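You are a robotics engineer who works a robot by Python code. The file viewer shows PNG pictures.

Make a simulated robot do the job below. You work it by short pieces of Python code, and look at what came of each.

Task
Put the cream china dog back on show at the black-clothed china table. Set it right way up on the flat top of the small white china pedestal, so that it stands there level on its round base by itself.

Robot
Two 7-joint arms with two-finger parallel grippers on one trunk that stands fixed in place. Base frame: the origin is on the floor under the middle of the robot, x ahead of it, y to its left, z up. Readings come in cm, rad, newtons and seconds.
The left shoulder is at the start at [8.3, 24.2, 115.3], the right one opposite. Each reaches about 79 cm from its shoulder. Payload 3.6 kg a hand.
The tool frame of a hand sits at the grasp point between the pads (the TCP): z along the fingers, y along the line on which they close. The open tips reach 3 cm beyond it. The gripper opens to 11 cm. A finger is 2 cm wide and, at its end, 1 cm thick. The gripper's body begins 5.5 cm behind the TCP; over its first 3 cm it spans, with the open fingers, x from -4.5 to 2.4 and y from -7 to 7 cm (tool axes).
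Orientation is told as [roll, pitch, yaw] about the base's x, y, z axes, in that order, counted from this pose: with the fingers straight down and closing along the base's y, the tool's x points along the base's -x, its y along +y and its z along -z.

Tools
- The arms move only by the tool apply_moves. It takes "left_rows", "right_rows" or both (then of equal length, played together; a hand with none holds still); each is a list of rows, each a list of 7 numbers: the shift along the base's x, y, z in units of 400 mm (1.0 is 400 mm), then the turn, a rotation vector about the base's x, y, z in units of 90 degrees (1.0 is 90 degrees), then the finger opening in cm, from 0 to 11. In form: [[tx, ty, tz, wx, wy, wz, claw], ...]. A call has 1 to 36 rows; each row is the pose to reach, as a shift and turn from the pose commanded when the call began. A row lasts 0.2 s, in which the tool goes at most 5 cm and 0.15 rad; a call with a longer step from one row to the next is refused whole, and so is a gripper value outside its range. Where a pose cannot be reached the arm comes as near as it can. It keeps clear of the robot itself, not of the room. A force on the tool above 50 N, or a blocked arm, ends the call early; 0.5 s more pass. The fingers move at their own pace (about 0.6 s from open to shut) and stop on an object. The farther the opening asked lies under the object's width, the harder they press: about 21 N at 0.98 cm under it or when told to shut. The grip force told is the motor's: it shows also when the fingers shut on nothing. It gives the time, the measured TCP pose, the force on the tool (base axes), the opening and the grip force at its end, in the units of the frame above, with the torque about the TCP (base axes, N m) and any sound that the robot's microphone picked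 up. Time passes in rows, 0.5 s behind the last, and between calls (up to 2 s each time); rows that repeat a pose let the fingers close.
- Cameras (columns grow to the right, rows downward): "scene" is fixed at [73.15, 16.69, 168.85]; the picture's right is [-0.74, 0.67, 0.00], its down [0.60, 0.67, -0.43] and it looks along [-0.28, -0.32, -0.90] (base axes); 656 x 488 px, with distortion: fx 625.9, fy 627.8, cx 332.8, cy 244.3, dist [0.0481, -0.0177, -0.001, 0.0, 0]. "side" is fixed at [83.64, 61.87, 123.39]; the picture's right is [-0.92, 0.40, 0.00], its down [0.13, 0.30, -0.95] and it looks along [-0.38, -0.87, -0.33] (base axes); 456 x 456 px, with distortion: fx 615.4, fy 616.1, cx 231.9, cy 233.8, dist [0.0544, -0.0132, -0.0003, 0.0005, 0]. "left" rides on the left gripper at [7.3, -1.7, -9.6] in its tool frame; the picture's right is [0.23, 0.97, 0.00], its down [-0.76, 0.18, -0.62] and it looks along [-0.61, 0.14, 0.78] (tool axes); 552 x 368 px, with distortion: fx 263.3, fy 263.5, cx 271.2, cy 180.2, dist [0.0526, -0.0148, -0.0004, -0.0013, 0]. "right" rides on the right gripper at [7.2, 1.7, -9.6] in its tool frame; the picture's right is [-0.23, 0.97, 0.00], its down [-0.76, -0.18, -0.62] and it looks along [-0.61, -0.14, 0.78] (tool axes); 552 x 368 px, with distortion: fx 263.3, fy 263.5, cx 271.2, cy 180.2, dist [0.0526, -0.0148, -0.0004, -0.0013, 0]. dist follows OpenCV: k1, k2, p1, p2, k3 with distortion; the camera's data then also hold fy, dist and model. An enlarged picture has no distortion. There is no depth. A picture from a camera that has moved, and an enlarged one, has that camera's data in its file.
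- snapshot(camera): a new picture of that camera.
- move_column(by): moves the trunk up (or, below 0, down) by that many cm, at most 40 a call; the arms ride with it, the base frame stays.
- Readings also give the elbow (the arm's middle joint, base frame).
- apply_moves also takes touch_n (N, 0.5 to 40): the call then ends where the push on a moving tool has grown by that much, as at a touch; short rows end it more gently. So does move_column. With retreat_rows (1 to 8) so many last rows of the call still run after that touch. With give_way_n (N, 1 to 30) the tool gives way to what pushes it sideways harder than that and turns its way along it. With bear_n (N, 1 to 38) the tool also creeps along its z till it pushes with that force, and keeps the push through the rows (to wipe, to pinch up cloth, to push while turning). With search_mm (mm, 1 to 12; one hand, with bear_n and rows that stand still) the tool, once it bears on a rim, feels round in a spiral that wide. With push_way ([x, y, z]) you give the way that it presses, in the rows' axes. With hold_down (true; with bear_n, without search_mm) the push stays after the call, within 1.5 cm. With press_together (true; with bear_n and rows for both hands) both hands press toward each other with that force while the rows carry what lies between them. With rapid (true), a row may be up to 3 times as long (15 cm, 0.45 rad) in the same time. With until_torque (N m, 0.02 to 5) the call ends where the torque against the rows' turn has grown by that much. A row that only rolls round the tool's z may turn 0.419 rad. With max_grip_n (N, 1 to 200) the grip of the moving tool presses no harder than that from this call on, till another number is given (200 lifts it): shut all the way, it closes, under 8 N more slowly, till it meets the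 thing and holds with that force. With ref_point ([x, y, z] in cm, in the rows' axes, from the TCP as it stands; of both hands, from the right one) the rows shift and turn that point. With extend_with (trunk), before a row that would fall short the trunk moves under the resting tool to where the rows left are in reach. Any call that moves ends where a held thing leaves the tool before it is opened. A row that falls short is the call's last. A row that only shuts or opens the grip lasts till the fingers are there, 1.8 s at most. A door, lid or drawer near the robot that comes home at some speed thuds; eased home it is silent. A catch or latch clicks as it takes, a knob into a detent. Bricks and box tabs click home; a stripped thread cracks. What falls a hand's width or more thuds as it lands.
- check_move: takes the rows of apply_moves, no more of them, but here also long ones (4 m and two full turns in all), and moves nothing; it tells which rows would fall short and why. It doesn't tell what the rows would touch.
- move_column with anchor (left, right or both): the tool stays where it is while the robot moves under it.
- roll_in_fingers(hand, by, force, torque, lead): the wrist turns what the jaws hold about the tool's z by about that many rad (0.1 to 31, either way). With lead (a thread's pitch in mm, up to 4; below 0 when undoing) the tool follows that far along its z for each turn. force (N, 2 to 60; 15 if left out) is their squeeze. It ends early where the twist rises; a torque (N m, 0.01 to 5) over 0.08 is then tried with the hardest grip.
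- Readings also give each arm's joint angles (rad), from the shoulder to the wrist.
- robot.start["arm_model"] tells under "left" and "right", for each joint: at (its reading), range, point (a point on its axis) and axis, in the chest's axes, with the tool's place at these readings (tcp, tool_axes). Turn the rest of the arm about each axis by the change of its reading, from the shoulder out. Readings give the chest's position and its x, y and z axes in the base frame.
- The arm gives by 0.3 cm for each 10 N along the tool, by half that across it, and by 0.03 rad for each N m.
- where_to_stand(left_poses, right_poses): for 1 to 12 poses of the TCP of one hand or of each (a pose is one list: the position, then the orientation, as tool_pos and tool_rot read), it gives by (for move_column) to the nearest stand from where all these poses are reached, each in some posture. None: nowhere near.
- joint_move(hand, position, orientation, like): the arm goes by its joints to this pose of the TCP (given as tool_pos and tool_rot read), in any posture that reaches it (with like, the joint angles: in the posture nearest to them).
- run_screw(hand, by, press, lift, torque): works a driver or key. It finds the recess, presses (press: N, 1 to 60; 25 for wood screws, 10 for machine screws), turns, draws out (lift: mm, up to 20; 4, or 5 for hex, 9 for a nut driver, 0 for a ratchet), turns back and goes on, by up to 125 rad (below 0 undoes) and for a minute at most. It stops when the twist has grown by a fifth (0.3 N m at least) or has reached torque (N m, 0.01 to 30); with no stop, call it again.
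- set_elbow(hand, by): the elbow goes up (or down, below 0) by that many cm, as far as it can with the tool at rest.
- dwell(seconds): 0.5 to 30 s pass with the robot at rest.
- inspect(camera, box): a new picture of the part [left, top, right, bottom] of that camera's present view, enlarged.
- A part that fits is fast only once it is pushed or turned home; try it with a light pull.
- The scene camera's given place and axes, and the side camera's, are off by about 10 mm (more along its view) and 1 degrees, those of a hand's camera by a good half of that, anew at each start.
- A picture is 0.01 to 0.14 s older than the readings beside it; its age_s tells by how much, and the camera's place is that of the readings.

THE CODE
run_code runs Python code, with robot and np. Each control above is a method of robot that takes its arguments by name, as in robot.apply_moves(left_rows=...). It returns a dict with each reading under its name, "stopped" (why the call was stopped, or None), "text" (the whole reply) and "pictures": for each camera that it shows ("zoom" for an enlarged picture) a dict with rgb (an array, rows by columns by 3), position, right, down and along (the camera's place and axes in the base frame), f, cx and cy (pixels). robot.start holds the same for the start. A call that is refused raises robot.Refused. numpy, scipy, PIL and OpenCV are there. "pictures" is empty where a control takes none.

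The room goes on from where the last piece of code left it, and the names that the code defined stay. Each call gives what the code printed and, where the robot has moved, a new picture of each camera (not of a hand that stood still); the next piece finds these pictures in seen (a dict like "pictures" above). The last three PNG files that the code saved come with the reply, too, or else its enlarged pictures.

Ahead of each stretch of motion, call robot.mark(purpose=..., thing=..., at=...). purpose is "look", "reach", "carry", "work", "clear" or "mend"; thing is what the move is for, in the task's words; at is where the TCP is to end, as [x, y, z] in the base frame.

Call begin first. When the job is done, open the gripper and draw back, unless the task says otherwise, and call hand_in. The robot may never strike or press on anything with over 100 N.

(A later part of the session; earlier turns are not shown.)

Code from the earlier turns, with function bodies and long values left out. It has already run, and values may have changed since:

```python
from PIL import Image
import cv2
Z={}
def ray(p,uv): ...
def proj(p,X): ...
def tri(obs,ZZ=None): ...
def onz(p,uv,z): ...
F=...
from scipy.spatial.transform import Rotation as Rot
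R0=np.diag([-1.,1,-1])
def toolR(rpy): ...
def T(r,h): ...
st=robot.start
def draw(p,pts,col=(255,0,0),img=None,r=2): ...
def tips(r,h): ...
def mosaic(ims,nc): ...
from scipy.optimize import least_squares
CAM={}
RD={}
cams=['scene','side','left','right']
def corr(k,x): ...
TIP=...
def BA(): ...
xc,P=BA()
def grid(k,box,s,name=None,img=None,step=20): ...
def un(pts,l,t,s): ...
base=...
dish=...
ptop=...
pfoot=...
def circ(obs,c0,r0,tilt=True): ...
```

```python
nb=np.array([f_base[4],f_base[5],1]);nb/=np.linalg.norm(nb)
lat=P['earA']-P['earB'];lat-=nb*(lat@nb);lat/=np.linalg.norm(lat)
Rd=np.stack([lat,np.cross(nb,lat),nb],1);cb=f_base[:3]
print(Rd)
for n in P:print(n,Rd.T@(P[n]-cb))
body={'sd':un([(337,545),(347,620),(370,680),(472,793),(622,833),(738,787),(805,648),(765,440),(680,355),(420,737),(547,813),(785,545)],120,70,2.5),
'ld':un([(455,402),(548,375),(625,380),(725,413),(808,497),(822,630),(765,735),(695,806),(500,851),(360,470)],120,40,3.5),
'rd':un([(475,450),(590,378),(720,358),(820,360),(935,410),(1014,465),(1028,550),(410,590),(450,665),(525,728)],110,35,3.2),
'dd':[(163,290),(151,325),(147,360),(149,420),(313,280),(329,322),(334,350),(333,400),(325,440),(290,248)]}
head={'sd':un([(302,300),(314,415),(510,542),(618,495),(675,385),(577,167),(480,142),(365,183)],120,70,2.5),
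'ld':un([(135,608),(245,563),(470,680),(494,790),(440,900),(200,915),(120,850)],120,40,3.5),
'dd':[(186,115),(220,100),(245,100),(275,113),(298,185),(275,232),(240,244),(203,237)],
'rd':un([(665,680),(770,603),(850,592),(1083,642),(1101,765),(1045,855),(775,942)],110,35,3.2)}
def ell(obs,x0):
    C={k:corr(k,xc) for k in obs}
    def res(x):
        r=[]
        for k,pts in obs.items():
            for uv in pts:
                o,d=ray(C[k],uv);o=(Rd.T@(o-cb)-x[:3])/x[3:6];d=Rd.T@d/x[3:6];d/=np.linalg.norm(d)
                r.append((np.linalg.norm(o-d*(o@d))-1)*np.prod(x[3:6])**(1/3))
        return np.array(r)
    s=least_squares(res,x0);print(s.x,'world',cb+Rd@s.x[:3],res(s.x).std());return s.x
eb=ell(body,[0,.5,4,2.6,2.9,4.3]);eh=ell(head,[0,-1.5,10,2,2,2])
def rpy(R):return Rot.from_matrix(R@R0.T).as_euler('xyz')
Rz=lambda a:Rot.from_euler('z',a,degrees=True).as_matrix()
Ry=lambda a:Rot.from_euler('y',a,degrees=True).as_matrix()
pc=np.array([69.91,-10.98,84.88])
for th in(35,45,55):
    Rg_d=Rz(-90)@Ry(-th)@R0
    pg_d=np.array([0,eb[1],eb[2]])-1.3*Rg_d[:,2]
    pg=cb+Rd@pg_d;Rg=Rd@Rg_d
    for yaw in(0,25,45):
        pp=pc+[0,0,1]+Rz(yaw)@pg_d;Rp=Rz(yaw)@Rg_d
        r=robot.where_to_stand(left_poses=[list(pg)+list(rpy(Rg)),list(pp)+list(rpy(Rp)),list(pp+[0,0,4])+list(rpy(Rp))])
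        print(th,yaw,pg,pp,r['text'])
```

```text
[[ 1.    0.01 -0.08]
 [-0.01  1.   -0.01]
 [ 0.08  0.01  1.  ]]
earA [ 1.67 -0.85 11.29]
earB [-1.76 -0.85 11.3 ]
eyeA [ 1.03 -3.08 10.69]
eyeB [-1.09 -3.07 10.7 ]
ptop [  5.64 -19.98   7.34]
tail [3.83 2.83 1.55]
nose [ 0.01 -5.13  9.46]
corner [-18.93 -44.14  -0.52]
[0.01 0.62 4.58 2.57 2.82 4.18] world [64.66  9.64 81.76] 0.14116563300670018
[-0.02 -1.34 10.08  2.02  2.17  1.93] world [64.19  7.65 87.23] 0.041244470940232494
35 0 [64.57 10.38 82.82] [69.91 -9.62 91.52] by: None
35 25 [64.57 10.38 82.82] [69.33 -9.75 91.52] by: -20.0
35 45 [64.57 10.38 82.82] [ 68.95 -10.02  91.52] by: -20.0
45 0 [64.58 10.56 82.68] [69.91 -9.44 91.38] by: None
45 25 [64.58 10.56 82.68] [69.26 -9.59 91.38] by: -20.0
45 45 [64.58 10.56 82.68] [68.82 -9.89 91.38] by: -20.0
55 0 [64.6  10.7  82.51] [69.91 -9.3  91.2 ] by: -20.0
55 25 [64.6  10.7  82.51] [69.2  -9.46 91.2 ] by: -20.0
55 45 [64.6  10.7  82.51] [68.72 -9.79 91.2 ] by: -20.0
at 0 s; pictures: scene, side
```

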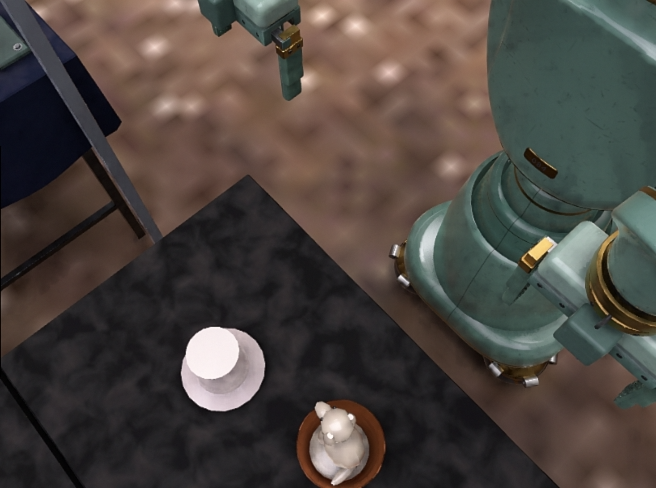

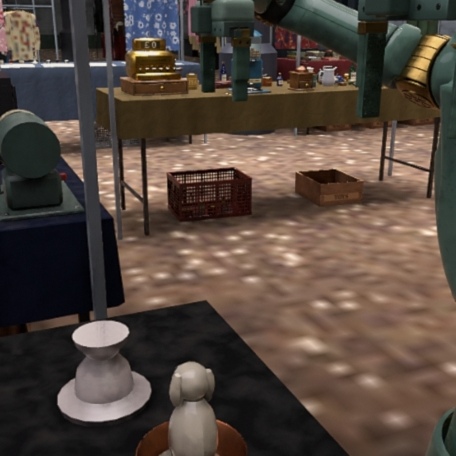

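```python
def row(p0,Ra,p,R,w): return list((p-p0)/40)+list(Rot.from_matrix(R@Ra.T).as_rotvec()/(np.pi/2))+[w]
p0,Ra=T(st,'left')
for gy in(0,):
  for th in(35,45,55,65):
    Rg_d=Rz(-90+gy)@Ry(-th)@R0
    pg_d=np.array([0,eb[1],eb[2]])-1.3*Rg_d[:,2]
    pg=cb+Rd@pg_d;Rg=Rd@Rg_d
    print(gy,th,'grasp',robot.where_to_stand(left_poses=[list(pg)+list(rpy(Rg)),list(pg-8*Rg[:,2])+list(rpy(Rg))])['text'])
    for yaw in(45,65,85):
        pp=pc+[0,0,1]+Rz(yaw)@pg_d;Rp=Rz(yaw)@Rg_d
        r=robot.where_to_stand(left_poses=[list(pp)+list(rpy(Rp)),list(pp+[0,0,4])+list(rpy(Rp))])
        print('   ',yaw,r['text'],end=' | ')
        r=robot.check_move(left_rows=[row(p0,Ra,pg-8*Rg[:,2],Rg,8),row(p0,Ra,pg,Rg,8),row(p0,Ra,pg+[0,0,12],Rg,8),row(p0,Ra,pp+[0,0,4],Rp,8),row(p0,Ra,pp,Rp,8),row(p0,Ra,pp-10*Rp[:,2],Rp,8)])
        print(r['text'])
```

```text
0 35 grasp by: -20.0
    45 by: -20.0 | every row is in reach
    65 by: -20.0 | every row is in reach
    85 by: -20.0 | left hand would fall short: row 5 (row 5: joint 2 at its end (1 is at the shoulder); short by 2.0 cm and 0.0 rad; another posture of the arm reaches the last pose; with extend_with the robot looks for a place from which the rows are in reach)
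0 45 grasp by: -20.0
    45 by: -20.0 | every row is in reach
    65 by: -20.0 | every row is in reach
    85 by: -20.0 | every row is in reach
0 55 grasp by: -20.0
    45 by: -20.0 | every row is in reach
    65 by: -20.0 | every row is in reach
    85 by: -20.0 | every row is in reach
0 65 grasp by: -20.0
    45 by: -20.0 | left hand would fall short: row 2 (row 2: the arm is stretched; short by 4.1 cm and 0.0 rad; another posture of the arm reaches the last pose; with extend_with the robot looks for a place from which the rows are in reach)
    65 by: -20.0 | left hand would fall short: row 2 (row 2: the arm is stretched; short by 4.1 cm and 0.0 rad; another posture of the arm reaches the last pose; with extend_with the robot looks for a place from which the rows are in reach)
    85 by: -20.0 | left hand would fall short: row 2 (row 2: the arm is stretched; short by 4.1 cm and 0.0 rad; another posture of the arm reaches the last pose; with extend_with the robot looks for a place from which the rows are in reach)
at 0 s; pictures: scene, side
```

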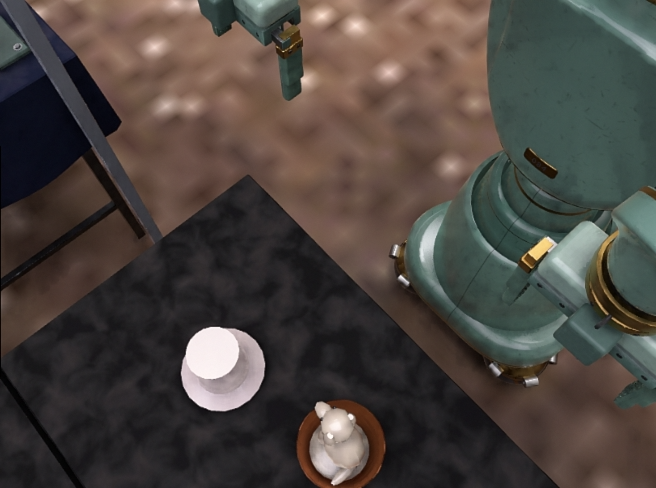

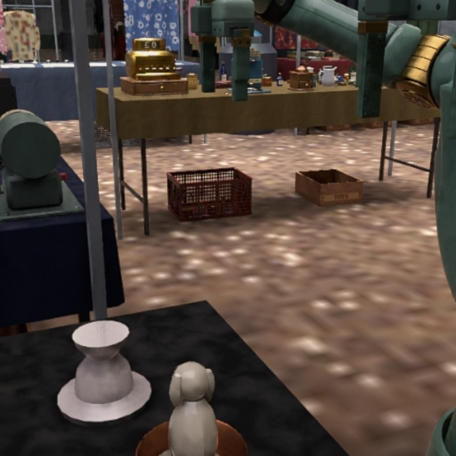

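```python
th=45
Rg_d=Rz(-90)@Ry(-th)@R0
pg_d=np.array([0,eb[1]-0.1,eb[2]])-1.1*Rg_d[:,2]
pg=cb+Rd@pg_d;Rg=Rd@Rg_d
ppre=pg-8*Rg[:,2]
def slerp(A,B,s): return Rot.from_rotvec(s*Rot.from_matrix(B@A.T).as_rotvec()).as_matrix()@A
def bez(pts,s):
    pts=[np.array(p,float) for p in pts]
    while len(pts)>1: pts=[a+(b-a)*s for a,b in zip(pts,pts[1:])]
    return pts[0]
ease=lambda t:t*t*(3-2*t)
N=20
rows=[]
for i in range(1,N+1):
    s=ease(i/N)
    rows.append(row(p0,Ra,bez([p0,ppre-6*Rg[:,2]+[-1,0,2],ppre],s),slerp(Ra,Rg,s),11-3*s))
c=robot.check_move(left_rows=rows+[row(p0,Ra,pg,Rg,8)]);print(c['text'])
if 'every row' in c['text']:
    robot.mark(purpose='reach',thing='cream china dog',at=list(pg))
    r1=robot.apply_moves(left_rows=rows);print(r1['text'],ppre,rpy(Rg))
```

```text
every row is in reach
time_s: 5.0
left_tool_pos: [64.1, 16.02, 88.33]
left_tool_rot: [0.11, -0.774, -1.652]
left_force: [-0.4, 0.5, -0.4]
left_wrist_torque: [-0.04, 0.0, -0.01]
left_width: 8.01
left_grasp_force: 0.1
left_joint angles: [1.265, 0.452, -0.963, 0.89, 2.206, -1.56, -0.946]
left_elbow: [35.01, 35.51, 103.48]
right_tool_pos: [46.92, -24.59, 115.87]
right_tool_rot: [-0.003, 0.001, 0.001]
right_force: [0.3, 0.3, -0.4]
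right_wrist_torque: [-0.03, 0.02, 0.04]
right_width: 11.01
right_grasp_force: 0.0
right_joint angles: [2.311, 0.829, -1.696, 1.733, 2.803, -2.251, 1.738]
right_elbow: [27.86, -45.4, 127.52]
left joints allow a turn about the tool's z of: [2.094, -4.189]
trunk travel left (down, up): [-27.0, 49.3]
chest position: [6.52, -0.05, 115.64]
chest axes: [[0.9843, 0.0, -0.1764], [0.0, 1.0, 0.0], [0.1764, 0.0, 0.9843]] [64.2  15.94 88.21] [ 0.11 -0.78 -1.65]
at 5 s; pictures: scene, left, side
```

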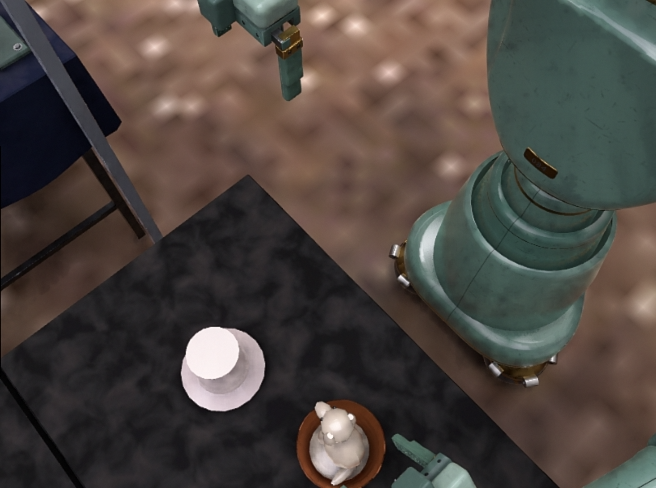

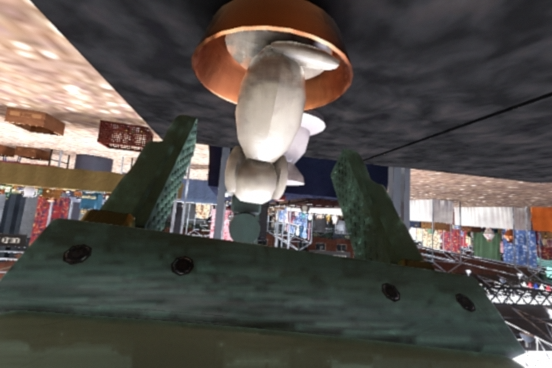

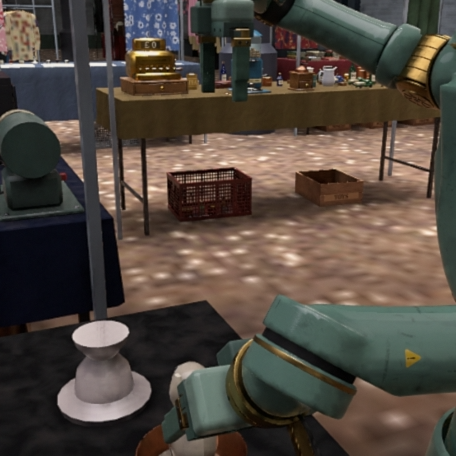

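```python
def zoom(k,cam,box,r):
    Z[k]=robot.inspect(camera=cam,box=box)['pictures']['zoom'];CAM[k]=cam;RD[k]=r
zoom('l1','left',[170,0,380,215],r1)
zoom('l1a','left',[190,0,360,115],r1)
zoom('l1b','left',[200,95,350,210],r1)
def ring(c,R,r,n=40): return np.array([c+R@np.array([r*np.cos(a),r*np.sin(a),0]) for a in np.linspace(0,2*np.pi,n,endpoint=False)])
def sil(p,e,cb,Rd,n=40):
    o=(Rd.T@(p['position']-cb)-e[:3])/e[3:6];D=np.linalg.norm(o);u=np.cross(o,[0,0,1]);u/=np.linalg.norm(u);v=np.cross(o/D,u)
    return np.array([cb+Rd@(e[:3]+e[3:6]*(o/D**2+np.sqrt(1-1/D**2)*(u*np.cos(a)+v*np.sin(a)))) for a in np.linspace(0,2*np.pi,n,endpoint=False)])
def over(k,cb,Rd):
    p=corr(k,xc)
    im=draw(p,sil(p,eb,cb,Rd),r=1);draw(p,sil(p,eh,cb,Rd,24),img=im,r=1);draw(p,ring(cb,Rd,4.17),(0,0,255),im,1)
    draw(p,ring(f_dish[:3],np.eye(3),6.03),(0,255,0),im,1);draw(p,ring(pc,np.eye(3),3.6,24),(0,255,0),im,1);draw(p,ring(f_pfoot[:3],np.eye(3),6.19,24),(0,255,0),im,1)
    return im
Image.fromarray(cv2.resize(mosaic([over('l1a',cb,Rd),over('l1b',cb,Rd)],1),None,fx=1.7,fy=1.7,interpolation=cv2.INTER_CUBIC)).save('a.png')
```

```text
at 5 s; pictures: a.png
```

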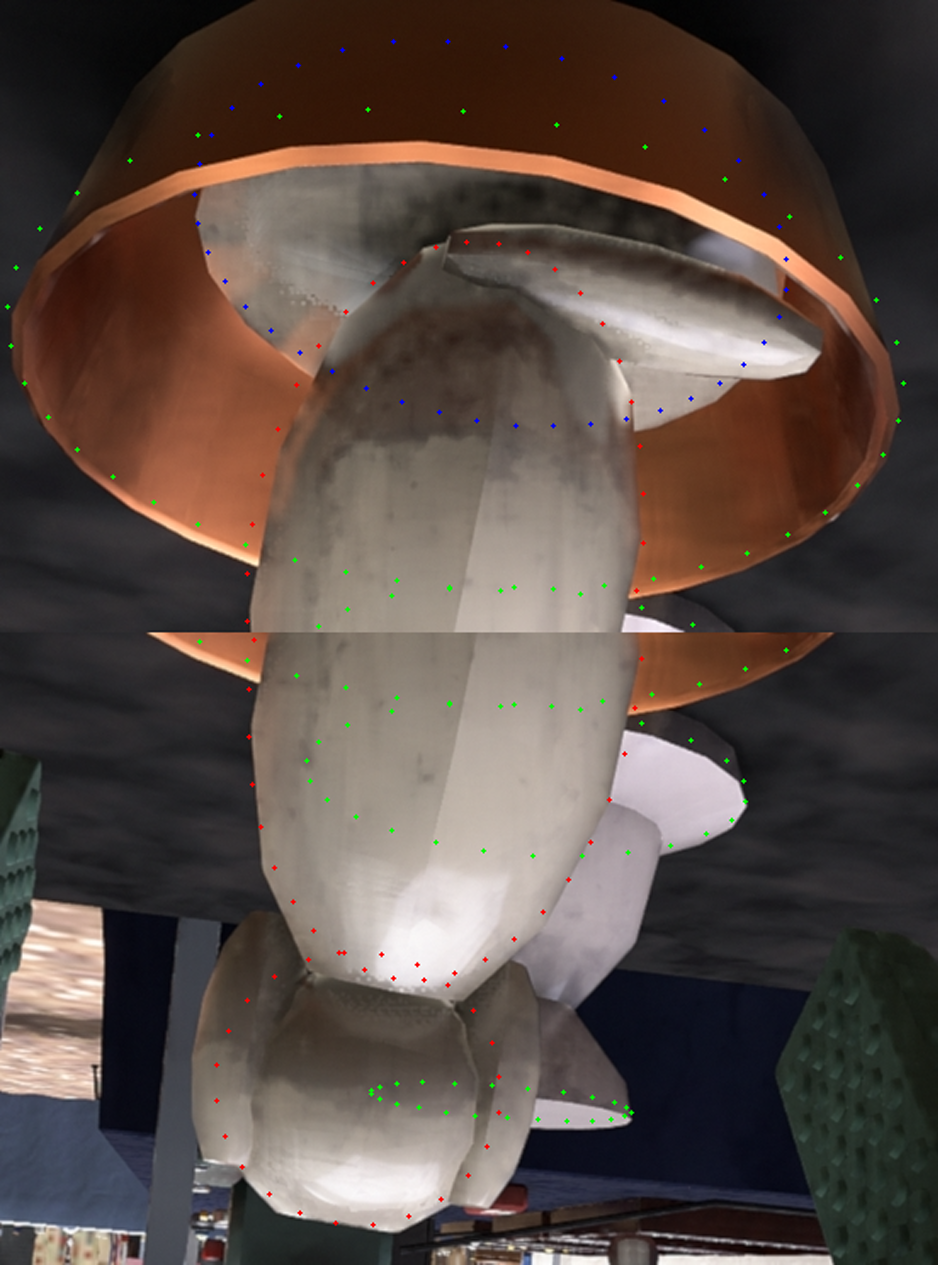

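```python
pg2=pg+0.55*nb
p1,R1=T(r1,'left')
N=7
rows=[row(p1,R1,p1+(pg2-p1)*ease(i/N),slerp(R1,Rg,ease(i/N)),8-0.8*i/N) for i in range(1,N+1)]
rows.append(row(p1,R1,pg2,Rg,0))
robot.mark(purpose='reach',thing='cream china dog',at=list(pg2))
r2=robot.apply_moves(left_rows=rows,max_grip_n=15);print(r2['text'],pg2)
```

```text
time_s: 8.3
left_tool_pos: [64.7, 10.17, 82.9]
left_tool_rot: [0.095, -0.779, -1.646]
left_force: [-1.8, 1.1, 2.8]
left_wrist_torque: [-0.01, 0.0, 0.0]
left_width: 4.8
left_grasp_force: 12.4
left_joint angles: [1.239, 0.255, -0.963, 0.67, 2.112, -1.459, -1.073]
left_elbow: [35.99, 29.7, 101.85]
right_tool_pos: [46.89, -24.6, 115.88]
right_tool_rot: [-0.001, 0.001, 0.001]
right_force: [0.8, 0.1, 0.1]
right_wrist_torque: [0.0, 0.0, 0.0]
right_width: 11.01
right_grasp_force: 0.0
right_joint angles: [2.311, 0.829, -1.696, 1.733, 2.803, -2.251, 1.737]
right_elbow: [27.86, -45.4, 127.52]
left joints allow a turn about the tool's z of: [1.92, -4.363]
trunk travel left (down, up): [-27.0, 49.3]
chest position: [6.48, -0.06, 115.64]
chest axes: [[0.9844, 0.0, -0.1761], [0.0, 1.0, 0.0001], [0.1761, -0.0001, 0.9844]] [64.55 10.31 83.09]
at 8 s; pictures: scene, left, side
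```

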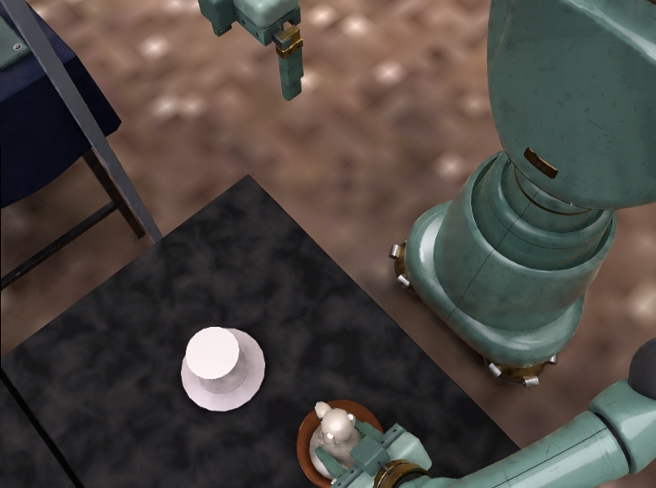

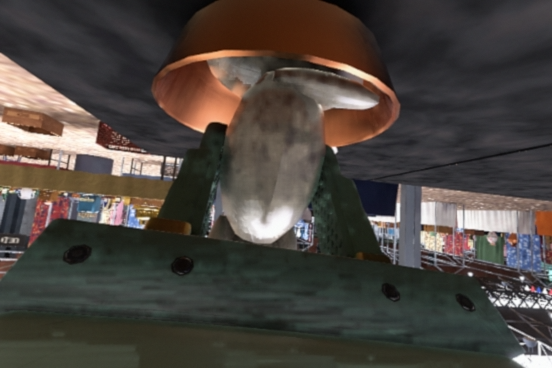

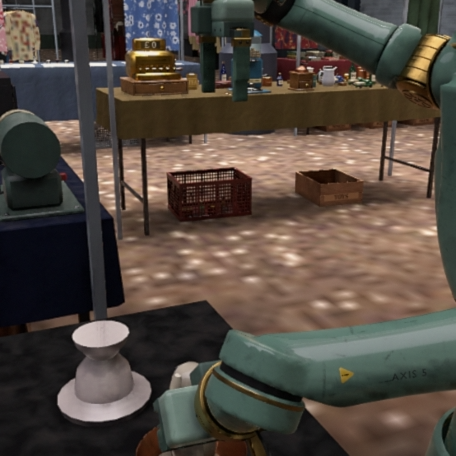

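```python
zoom('s2','scene',[280,380,400,488],r2)
zoom('l2','left',[140,0,410,250],r2)
im=over('s2',cb,Rd);draw(corr('s2',xc),np.array([P[n] for n in('earA','earB','eyeA','eyeB')]),(0,0,255),im)
Image.fromarray(im).save('a.png')
Image.fromarray(cv2.resize(over('l2',cb,Rd),None,fx=2,fy=2,interpolation=cv2.INTER_CUBIC)).save('b.png')
```

```text
at 8 s; pictures: a.png, b.png
```

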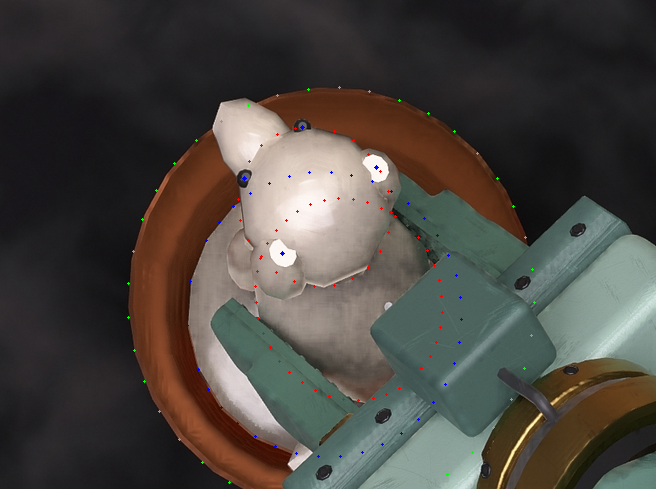

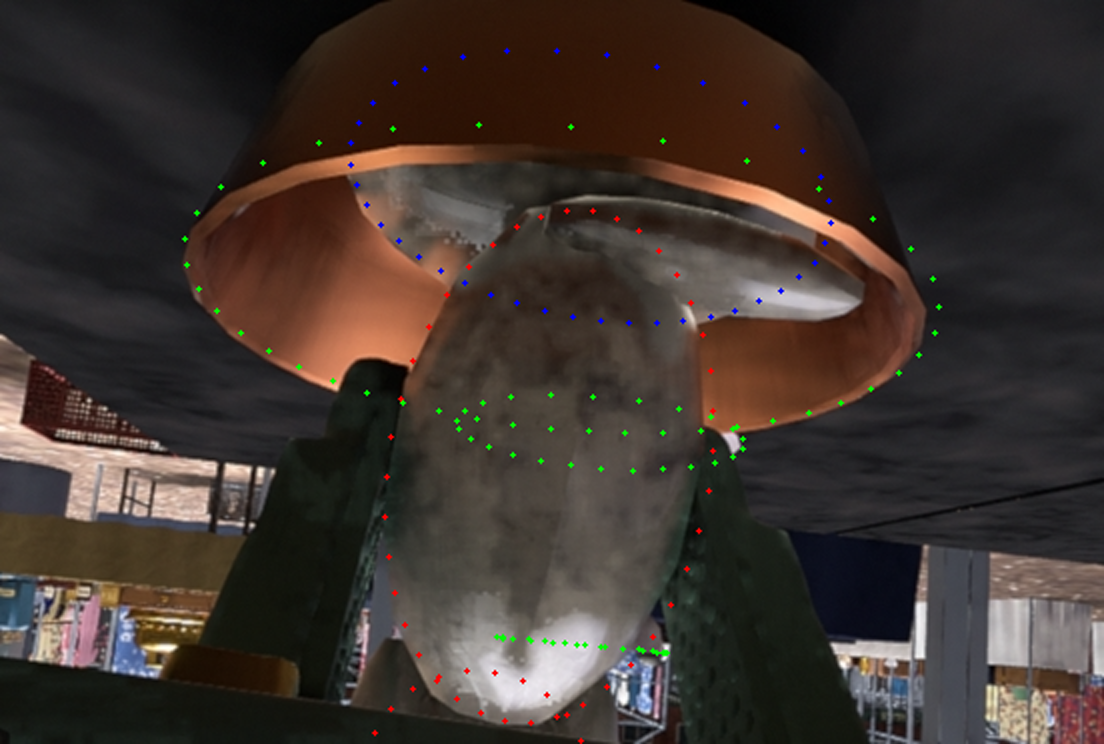

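```python
p2,R2=T(r2,'left')
cb_t=R2.T@(cb+[0,0,.15]-p2);Rd_t=R2.T@Rd   # dog in tool frame
yaw=50
Rp=Rz(yaw)@Rd_t.T
pp=pc+[0,0,1.2]-Rp@cb_t
robot.mark(purpose='carry',thing='cream china dog',at=list(pp))
N=7
rows=[row(p2,R2,p2+np.array([-.2,0,7])*ease(i/N),R2,0) for i in range(1,N+1)]
r3=robot.apply_moves(left_rows=rows);print(r3['text'],pp)
zoom('s3','scene',[270,380,400,488],r3)
zoom('l3','left',[140,0,410,250],r3)
p3,R3=T(r3,'left')
Image.fromarray(over('s3',p3+R3@cb_t,R3@Rd_t)).save('a.png')
Image.fromarray(cv2.resize(over('l3',p3+R3@cb_t,R3@Rd_t),None,fx=2,fy=2,interpolation=cv2.INTER_CUBIC)).save('b.png')
```

```text
time_s: 10.9
left_tool_pos: [64.42, 10.36, 89.95]
left_tool_rot: [0.097, -0.779, -1.646]
left_force: [0.2, 0.4, 0.4]
left_wrist_torque: [-0.01, 0.0, 0.05]
left_width: 1.73
left_grasp_force: 0.3
left_joint angles: [1.307, 0.368, -1.005, 0.916, 2.162, -1.504, -0.85]
left_elbow: [36.18, 33.2, 103.97]
right_tool_pos: [46.91, -24.59, 115.88]
right_tool_rot: [-0.003, 0.001, 0.001]
right_force: [-0.7, 1.0, 0.2]
right_wrist_torque: [0.01, -0.02, 0.0]
right_width: 11.01
right_grasp_force: 0.1
right_joint angles: [2.311, 0.829, -1.696, 1.733, 2.803, -2.251, 1.737]
right_elbow: [27.86, -45.4, 127.52]
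left joints allow a turn about the tool's z of: [2.269, -4.189]
trunk travel left (down, up): [-27.0, 49.3]
chest position: [6.5, -0.05, 115.65]
chest axes: [[0.9844, 0.0, -0.1761], [0.0, 1.0, 0.0], [0.1761, 0.0, 0.9844]]
stopped in row 7 (left hand): the held thing left the tool; the commanded pose is now the measured one [ 69.11 -10.14  91.64]
at 11 s; pictures: scene, left, side, a.png, b.png
```

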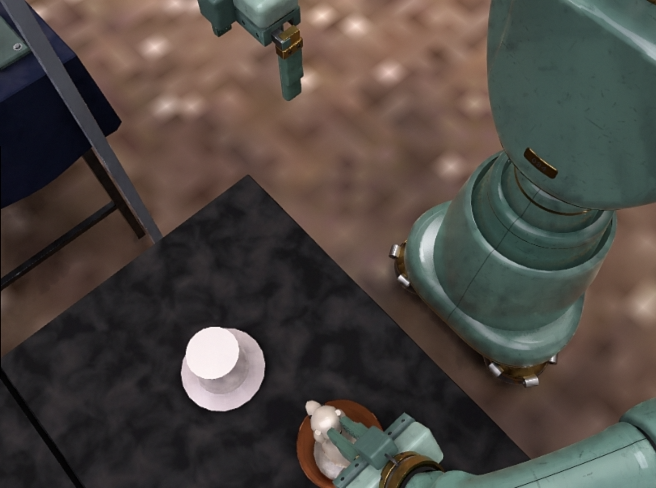

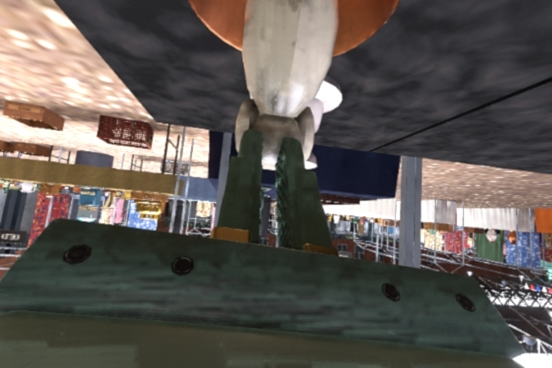

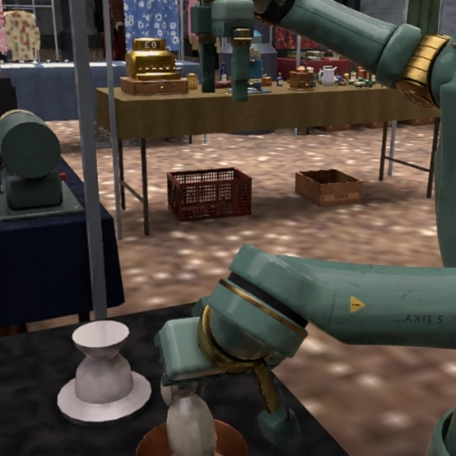

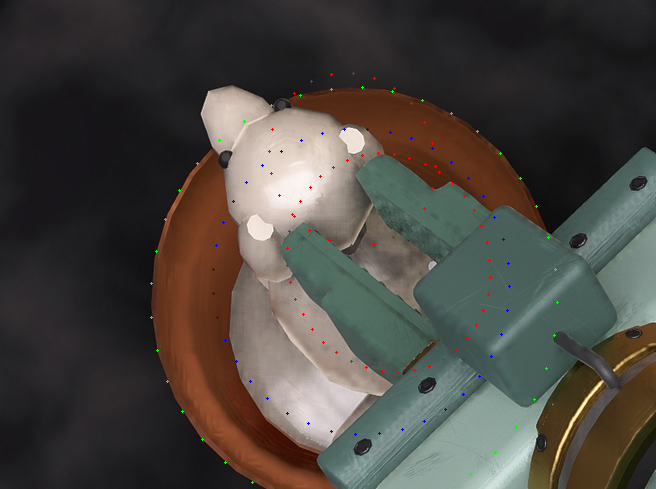

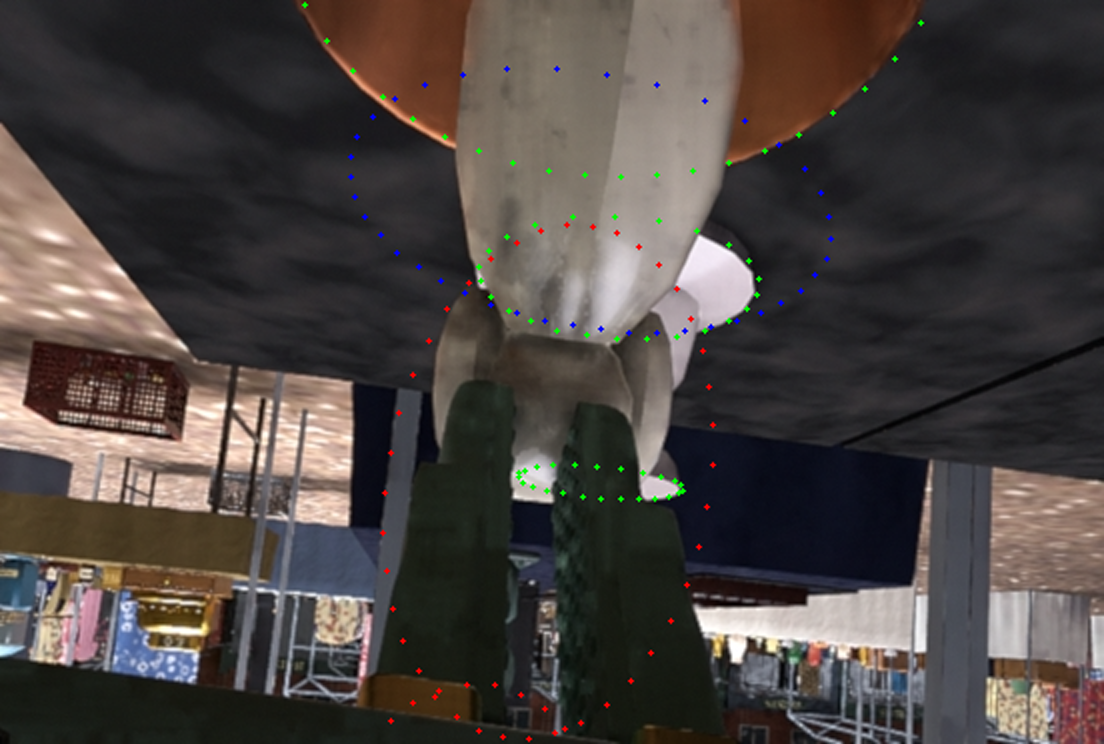

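```python
zoom('r3','right',[435,40,545,130],r3)
zoom('d3','side',[130,346,240,456],r3)
zoom('l3a','left',[200,60,360,190],r3)
zoom('s3','scene',[280,380,400,488],r3)
grid('s3',(120,70,550,489),2.5,'a.png');grid('r3',(110,35,470,360),3.2,'b.png')
Image.fromarray(mosaic([grid('d3',(0,0,456,456),1.7),grid('l3a',(100,0,450,372),2)],2)).save('c.png')
```

```text
at 11 s; pictures: a.png, b.png, c.png
```

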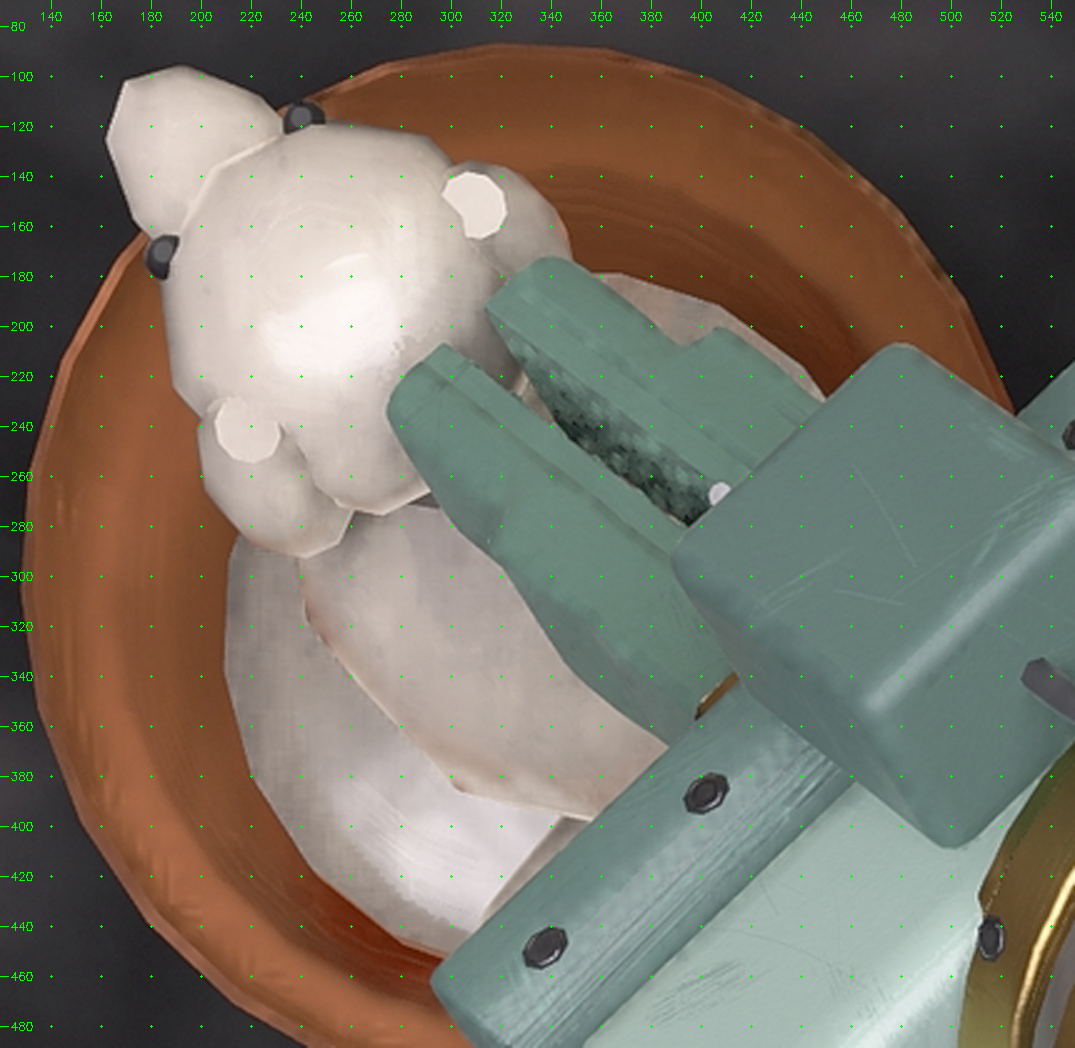

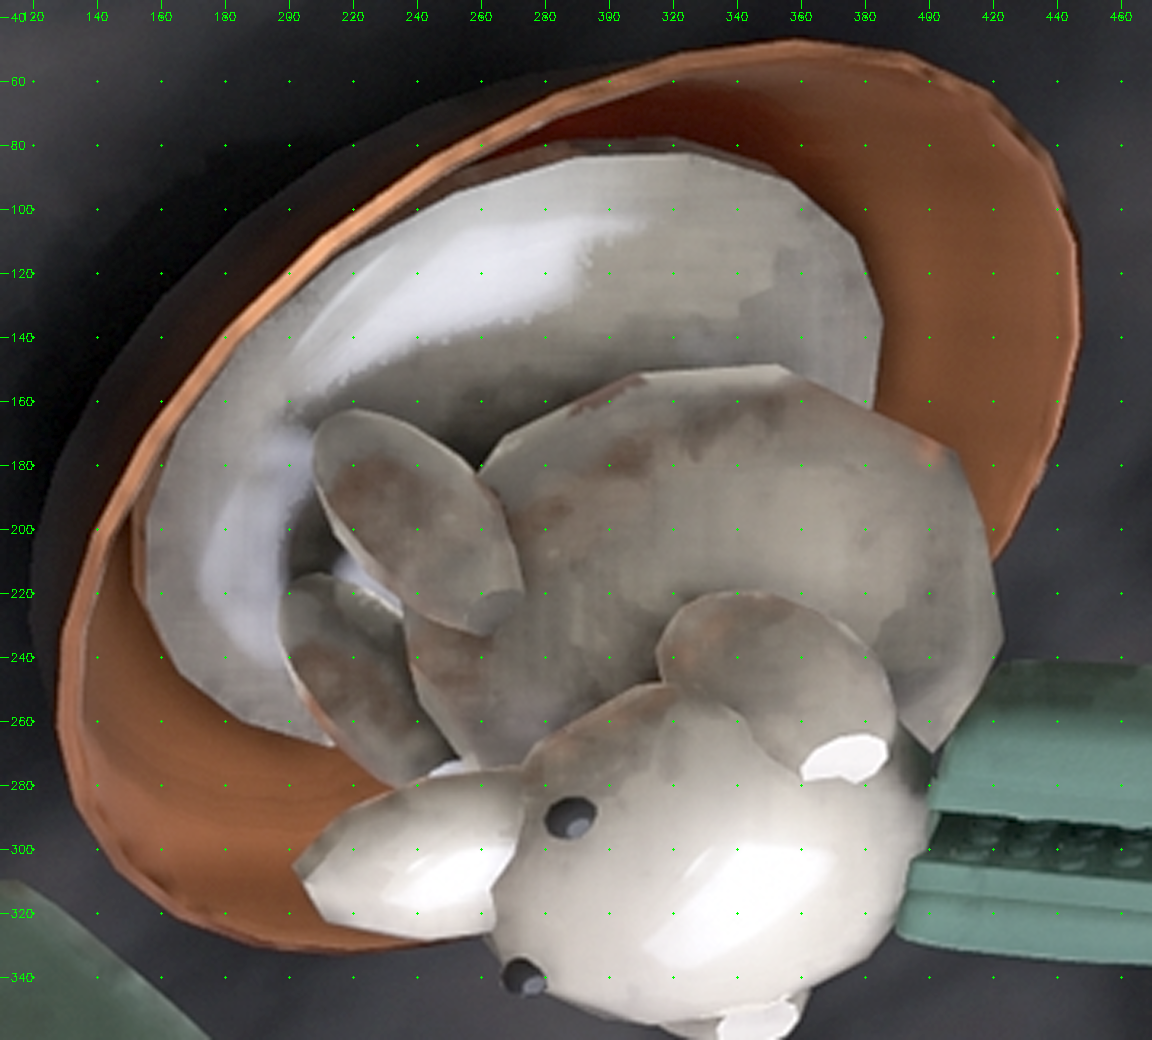

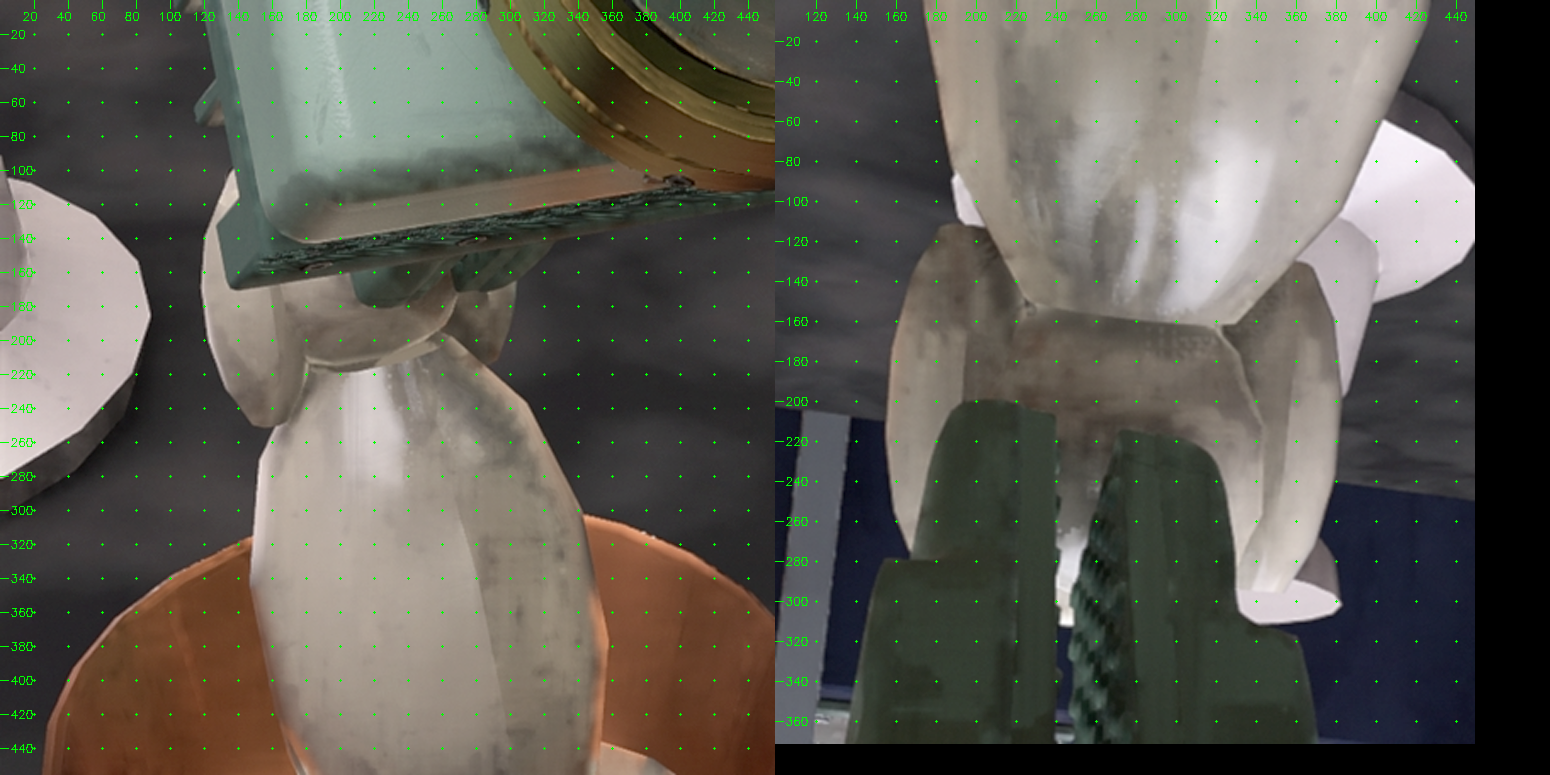

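```python
M={n:Rd.T@(P[n]-cb) for n in('earA','earB','eyeA','eyeB','tail','nose')}
def fitpose(pts,rim,c0,Rr,rim2=None):
    ks=set(k for o in pts.values() for k in o)|set(rim);C={k:corr(k,xc) for k in ks}
    def res(x):
        c=c0+x[:3];R=Rot.from_rotvec(x[3:]).as_matrix()@Rr;r=[]
        for n,o in pts.items():
            for k,uv in o.items():
                oo,d=ray(C[k],uv);v=c+R@M[n]-oo;r+=list(v-d*(v@d))
        for k,l in rim.items():
            for uv in l:
                o,d=ray(C[k],uv);n=R[:,2];X=o+d*((c-o)@n)/(d@n);r.append(np.linalg.norm(X-c)-4.17)
        return np.array(r)
    s=least_squares(res,np.zeros(6),loss='soft_l1',f_scale=.05)
    c=c0+s.x[:3];R=Rot.from_rotvec(s.x[3:]).as_matrix()@Rr
    print(c,Rot.from_matrix(R).as_euler('xyz',degrees=True),res(s.x).std());return c,R
us=lambda u,v:un([(u,v)],120,70,2.5)[0];ur=lambda u,v:un([(u,v)],110,35,3.2)[0]
cb3,Rd3=fitpose({'earA':{'s3':us(247,429),'r3':ur(757,1020)},'earB':{'s3':us(474,205),'r3':ur(845,758)},'eyeA':{'s3':us(163,255),'r3':ur(523,977)},'eyeB':{'s3':us(303,119),'r3':ur(570,818)}},
 {'s3':un([(229,560),(224,672),(251,778),(310,868),(398,940),(622,274),(720,305)],120,70,2.5),'r3':un([(882,320),(856,238),(790,181),(692,154),(580,157),(462,193),(146,520),(147,600),(178,672),(240,722),(330,745)],110,35,3.2)},cb,Rd)
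print('body',cb3+Rd3@eb[:3],'head',cb3+Rd3@eh[:3])
print('tips in dog frame',(tips(r3,'left')-cb3)@Rd3)
print('dist to head',np.linalg.norm((tips(r3,'left')-cb3)@Rd3-eh[:3],axis=1))
# polyhedral body fit
ul=lambda pts,dy=0:[((u+.5)/1.7-.5,(v+.5)/1.7-.5-dy) for u,v in pts]
bobs=[('sd',cb,Rd,body['sd']),('ld',cb,Rd,body['ld']),('rd',cb,Rd,body['rd']),('dd',cb,Rd,body['dd']),
('l1a',cb+[0,0,.15],Rd,ul([(428,247),(345,315),(315,375),(282,447),(262,545),(250,610),(612,360),(635,415),(640,530)])),
('l1b',cb+[0,0,.15],Rd,ul([(252,730),(262,865),(308,968),(612,795),(590,850),(520,955),(458,1000)],372)),
('r3',cb3,Rd3,un([(505,436),(640,373),(780,365),(955,450),(985,540),(1003,638),(933,752),(405,620),(412,675),(465,758)],110,35,3.2)),
('d3',cb3,Rd3,un([(260,460),(251,580),(280,720),(528,403),(583,515),(608,640),(600,745),(450,337)],0,0,1.7)),
('s3',cb3,Rd3,un([(300,562),(310,620),(455,788),(590,820)],120,70,2.5))]
def bverts(x):
    Q=Rot.from_euler('x',x[2]).as_matrix();V=[]
    zs=[-x[5],-x[6],-x[7],x[7],x[6],x[5]];rs=[x[8],x[9],1,1,x[9],x[8]]
    for z,r in zip(zs,rs):
        for a in np.arange(10)*np.pi/5: V.append(np.array([0,x[0],x[1]])+Q@np.array([x[3]*r*np.sin(a),x[4]*r*np.cos(a),z]))
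    return np.array(V)
from scipy.spatial import ConvexHull
CC={k:corr(k,xc) for k,*_ in bobs}
def res(x):
    V=bverts(x);r=[]
    for k,c,R,pts in bobs:
        W=c+V@R.T;h=ConvexHull(proj(CC[k],W));sc=((W.mean(0)-CC[k]['position'])@CC[k]['along'])/CC[k]['f']
        r+=list((np.array(pts)@h.equations[:,:2].T+h.equations[:,2]).max(1)*sc)
    return np.array(r)
s=least_squares(res,[.6,4.6,.3,2.6,2.8,4,2.8,1,.35,.75],loss='soft_l1',f_scale=.05);xb=s.x;print(xb,np.degrees(xb[2]),res(xb).std())
def wire(k,c,R):
    p=corr(k,xc);im=np.ascontiguousarray(p['rgb']).copy();U=proj(p,c+bverts(xb)@R.T).reshape(6,10,2).round().astype(np.int32)
    cv2.polylines(im,list(U),True,(255,0,0),1);return im
Image.fromarray(mosaic([wire(k,c,R) for k,c,R,_ in bobs[2:8]],2)).save('a.png')
```

```text
[64.67  9.56 77.3 ] [10.62  2.21  1.42] 0.01528814372189245
body [64.86  9.33 81.91] head [65.1   6.39 86.95]
tips in dog frame [[-1.51  0.09 11.29]
 [-1.32  1.23  9.66]
 [-2.5   0.11 11.18]
 [-2.31  1.24  9.55]
 [ 0.21  0.07 11.49]
 [ 0.4   1.21  9.85]
 [ 1.2   0.06 11.6 ]
 [ 1.4   1.2   9.96]]
dist to head [2.4  2.91 3.08 3.49 2.01 2.6  2.41 2.91]
[0.5  4.65 0.24 2.55 2.9  4.01 2.89 0.88 0.41 0.78] 13.856614706785411 0.07575314988395603
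at 11 s; pictures: a.png
```

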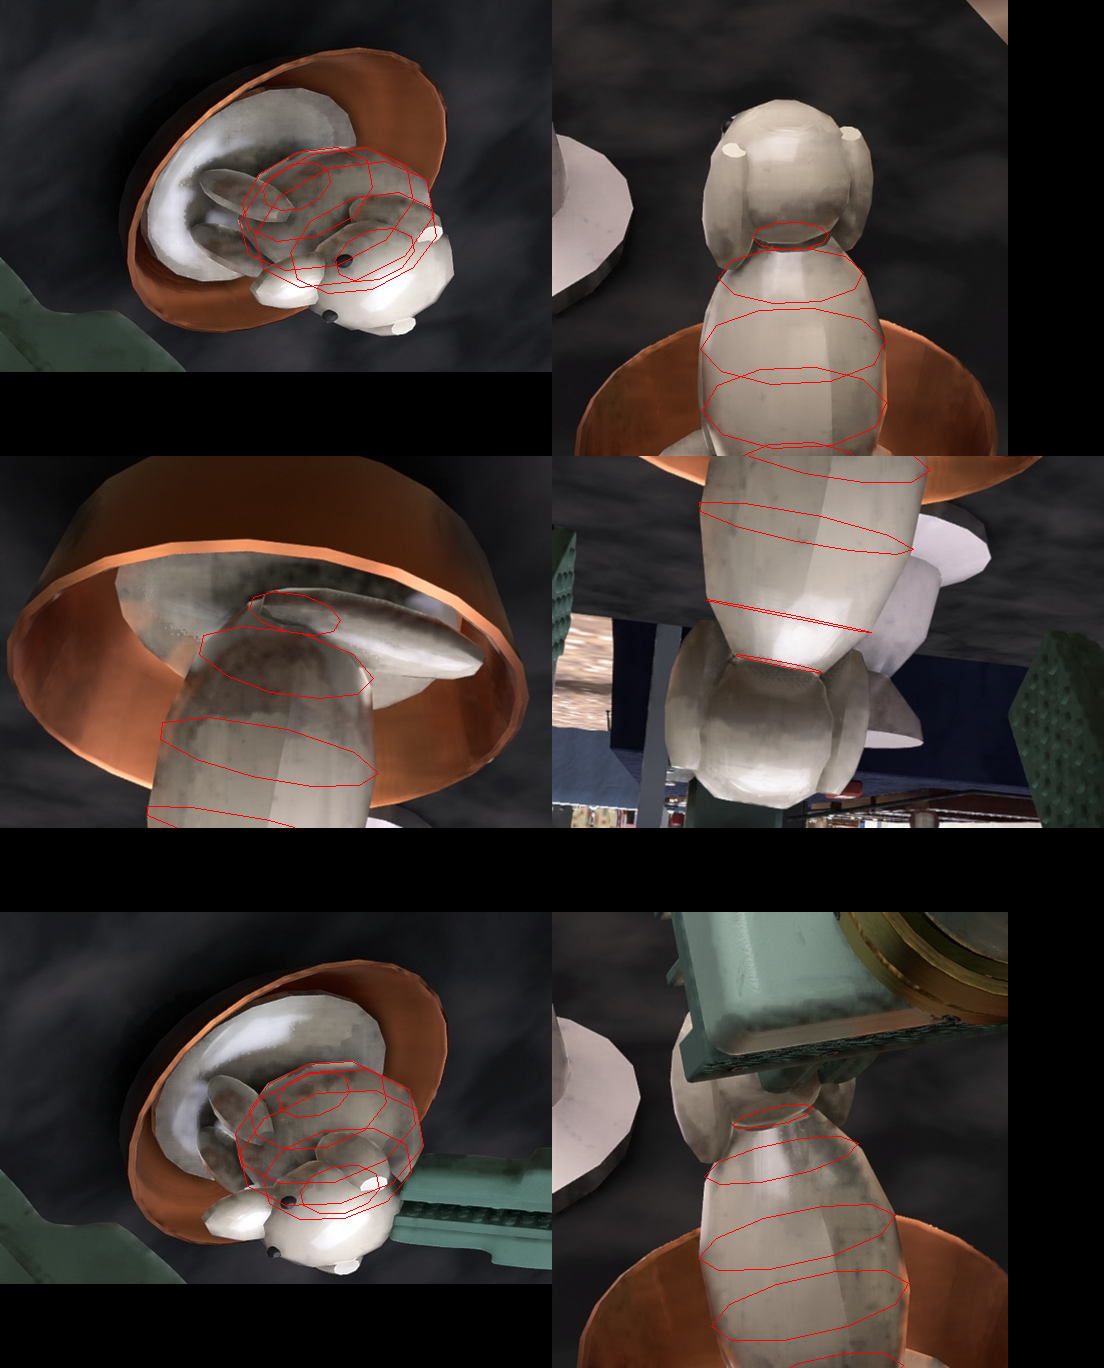

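```python
fc=np.array([0,xb[0],xb[1]])
Rg_d=Rz(-90)@Ry(-53)@R0
Rg=Rd3@Rg_d
pg=cb3+[0,0,.15]+Rd3@fc-0.4*Rg[:,2]+[0,0,-.3]
print(pg,rpy(Rg))
N=10;rows=[]
ws=[4,6.2,7.6]+[7.6]*7
for i in range(1,N+1):
    s=ease(i/N)
    rows.append(row(p3,R3,bez([p3,p3+[0,3,0],pg-3*Rg[:,2],pg],s),slerp(R3,Rg,s),ws[i-1]))
c=robot.check_move(left_rows=rows);print(c['text'])
if 'every row' in c['text']:
    robot.mark(purpose='mend',thing='cream china dog',at=list(pg))
    r4=robot.apply_moves(left_rows=rows,max_grip_n=200);print(r4['text'])
    zoom('r4','right',[435,40,545,130],r4);zoom('s4','scene',[280,380,400,488],r4);zoom('l4','left',[140,0,410,250],r4)
    Image.fromarray(mosaic([over(k,cb3,Rd3) for k in('r4','s4','l4')]+[wire('l4',cb3+[0,0,.15],Rd3)],2)).save('a.png')
```

```text
[64.86  9.47 82.11] [-0.05 -0.74 -1.51]
every row is in reach
time_s: 13.7
left_tool_pos: [64.9, 9.51, 82.0]
left_tool_rot: [-0.057, -0.74, -1.506]
left_force: [-0.8, 0.4, 0.7]
left_wrist_torque: [0.03, 0.01, -0.02]
left_width: 7.58
left_grasp_force: 0.1
left_joint angles: [1.307, 0.14, -0.986, 0.428, 2.143, -1.531, -1.049]
left_elbow: [37.28, 26.06, 103.63]
right_tool_pos: [46.92, -24.58, 115.88]
right_tool_rot: [-0.003, 0.001, 0.001]
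right_force: [-0.1, 0.0, 0.1]
right_wrist_torque: [-0.03, -0.02, 0.01]
right_width: 11.01
right_grasp_force: 0.1
right_joint angles: [2.311, 0.829, -1.696, 1.733, 2.803, -2.251, 1.738]
right_elbow: [27.86, -45.4, 127.52]
left joints allow a turn about the tool's z of: [1.92, -4.189]
trunk travel left (down, up): [-27.0, 49.3]
chest position: [6.52, -0.04, 115.65]
chest axes: [[0.9843, 0.0, -0.1764], [0.0, 1.0, 0.0], [0.1764, 0.0001, 0.9843]]
at 14 s; pictures: scene, left, side, a.png
```

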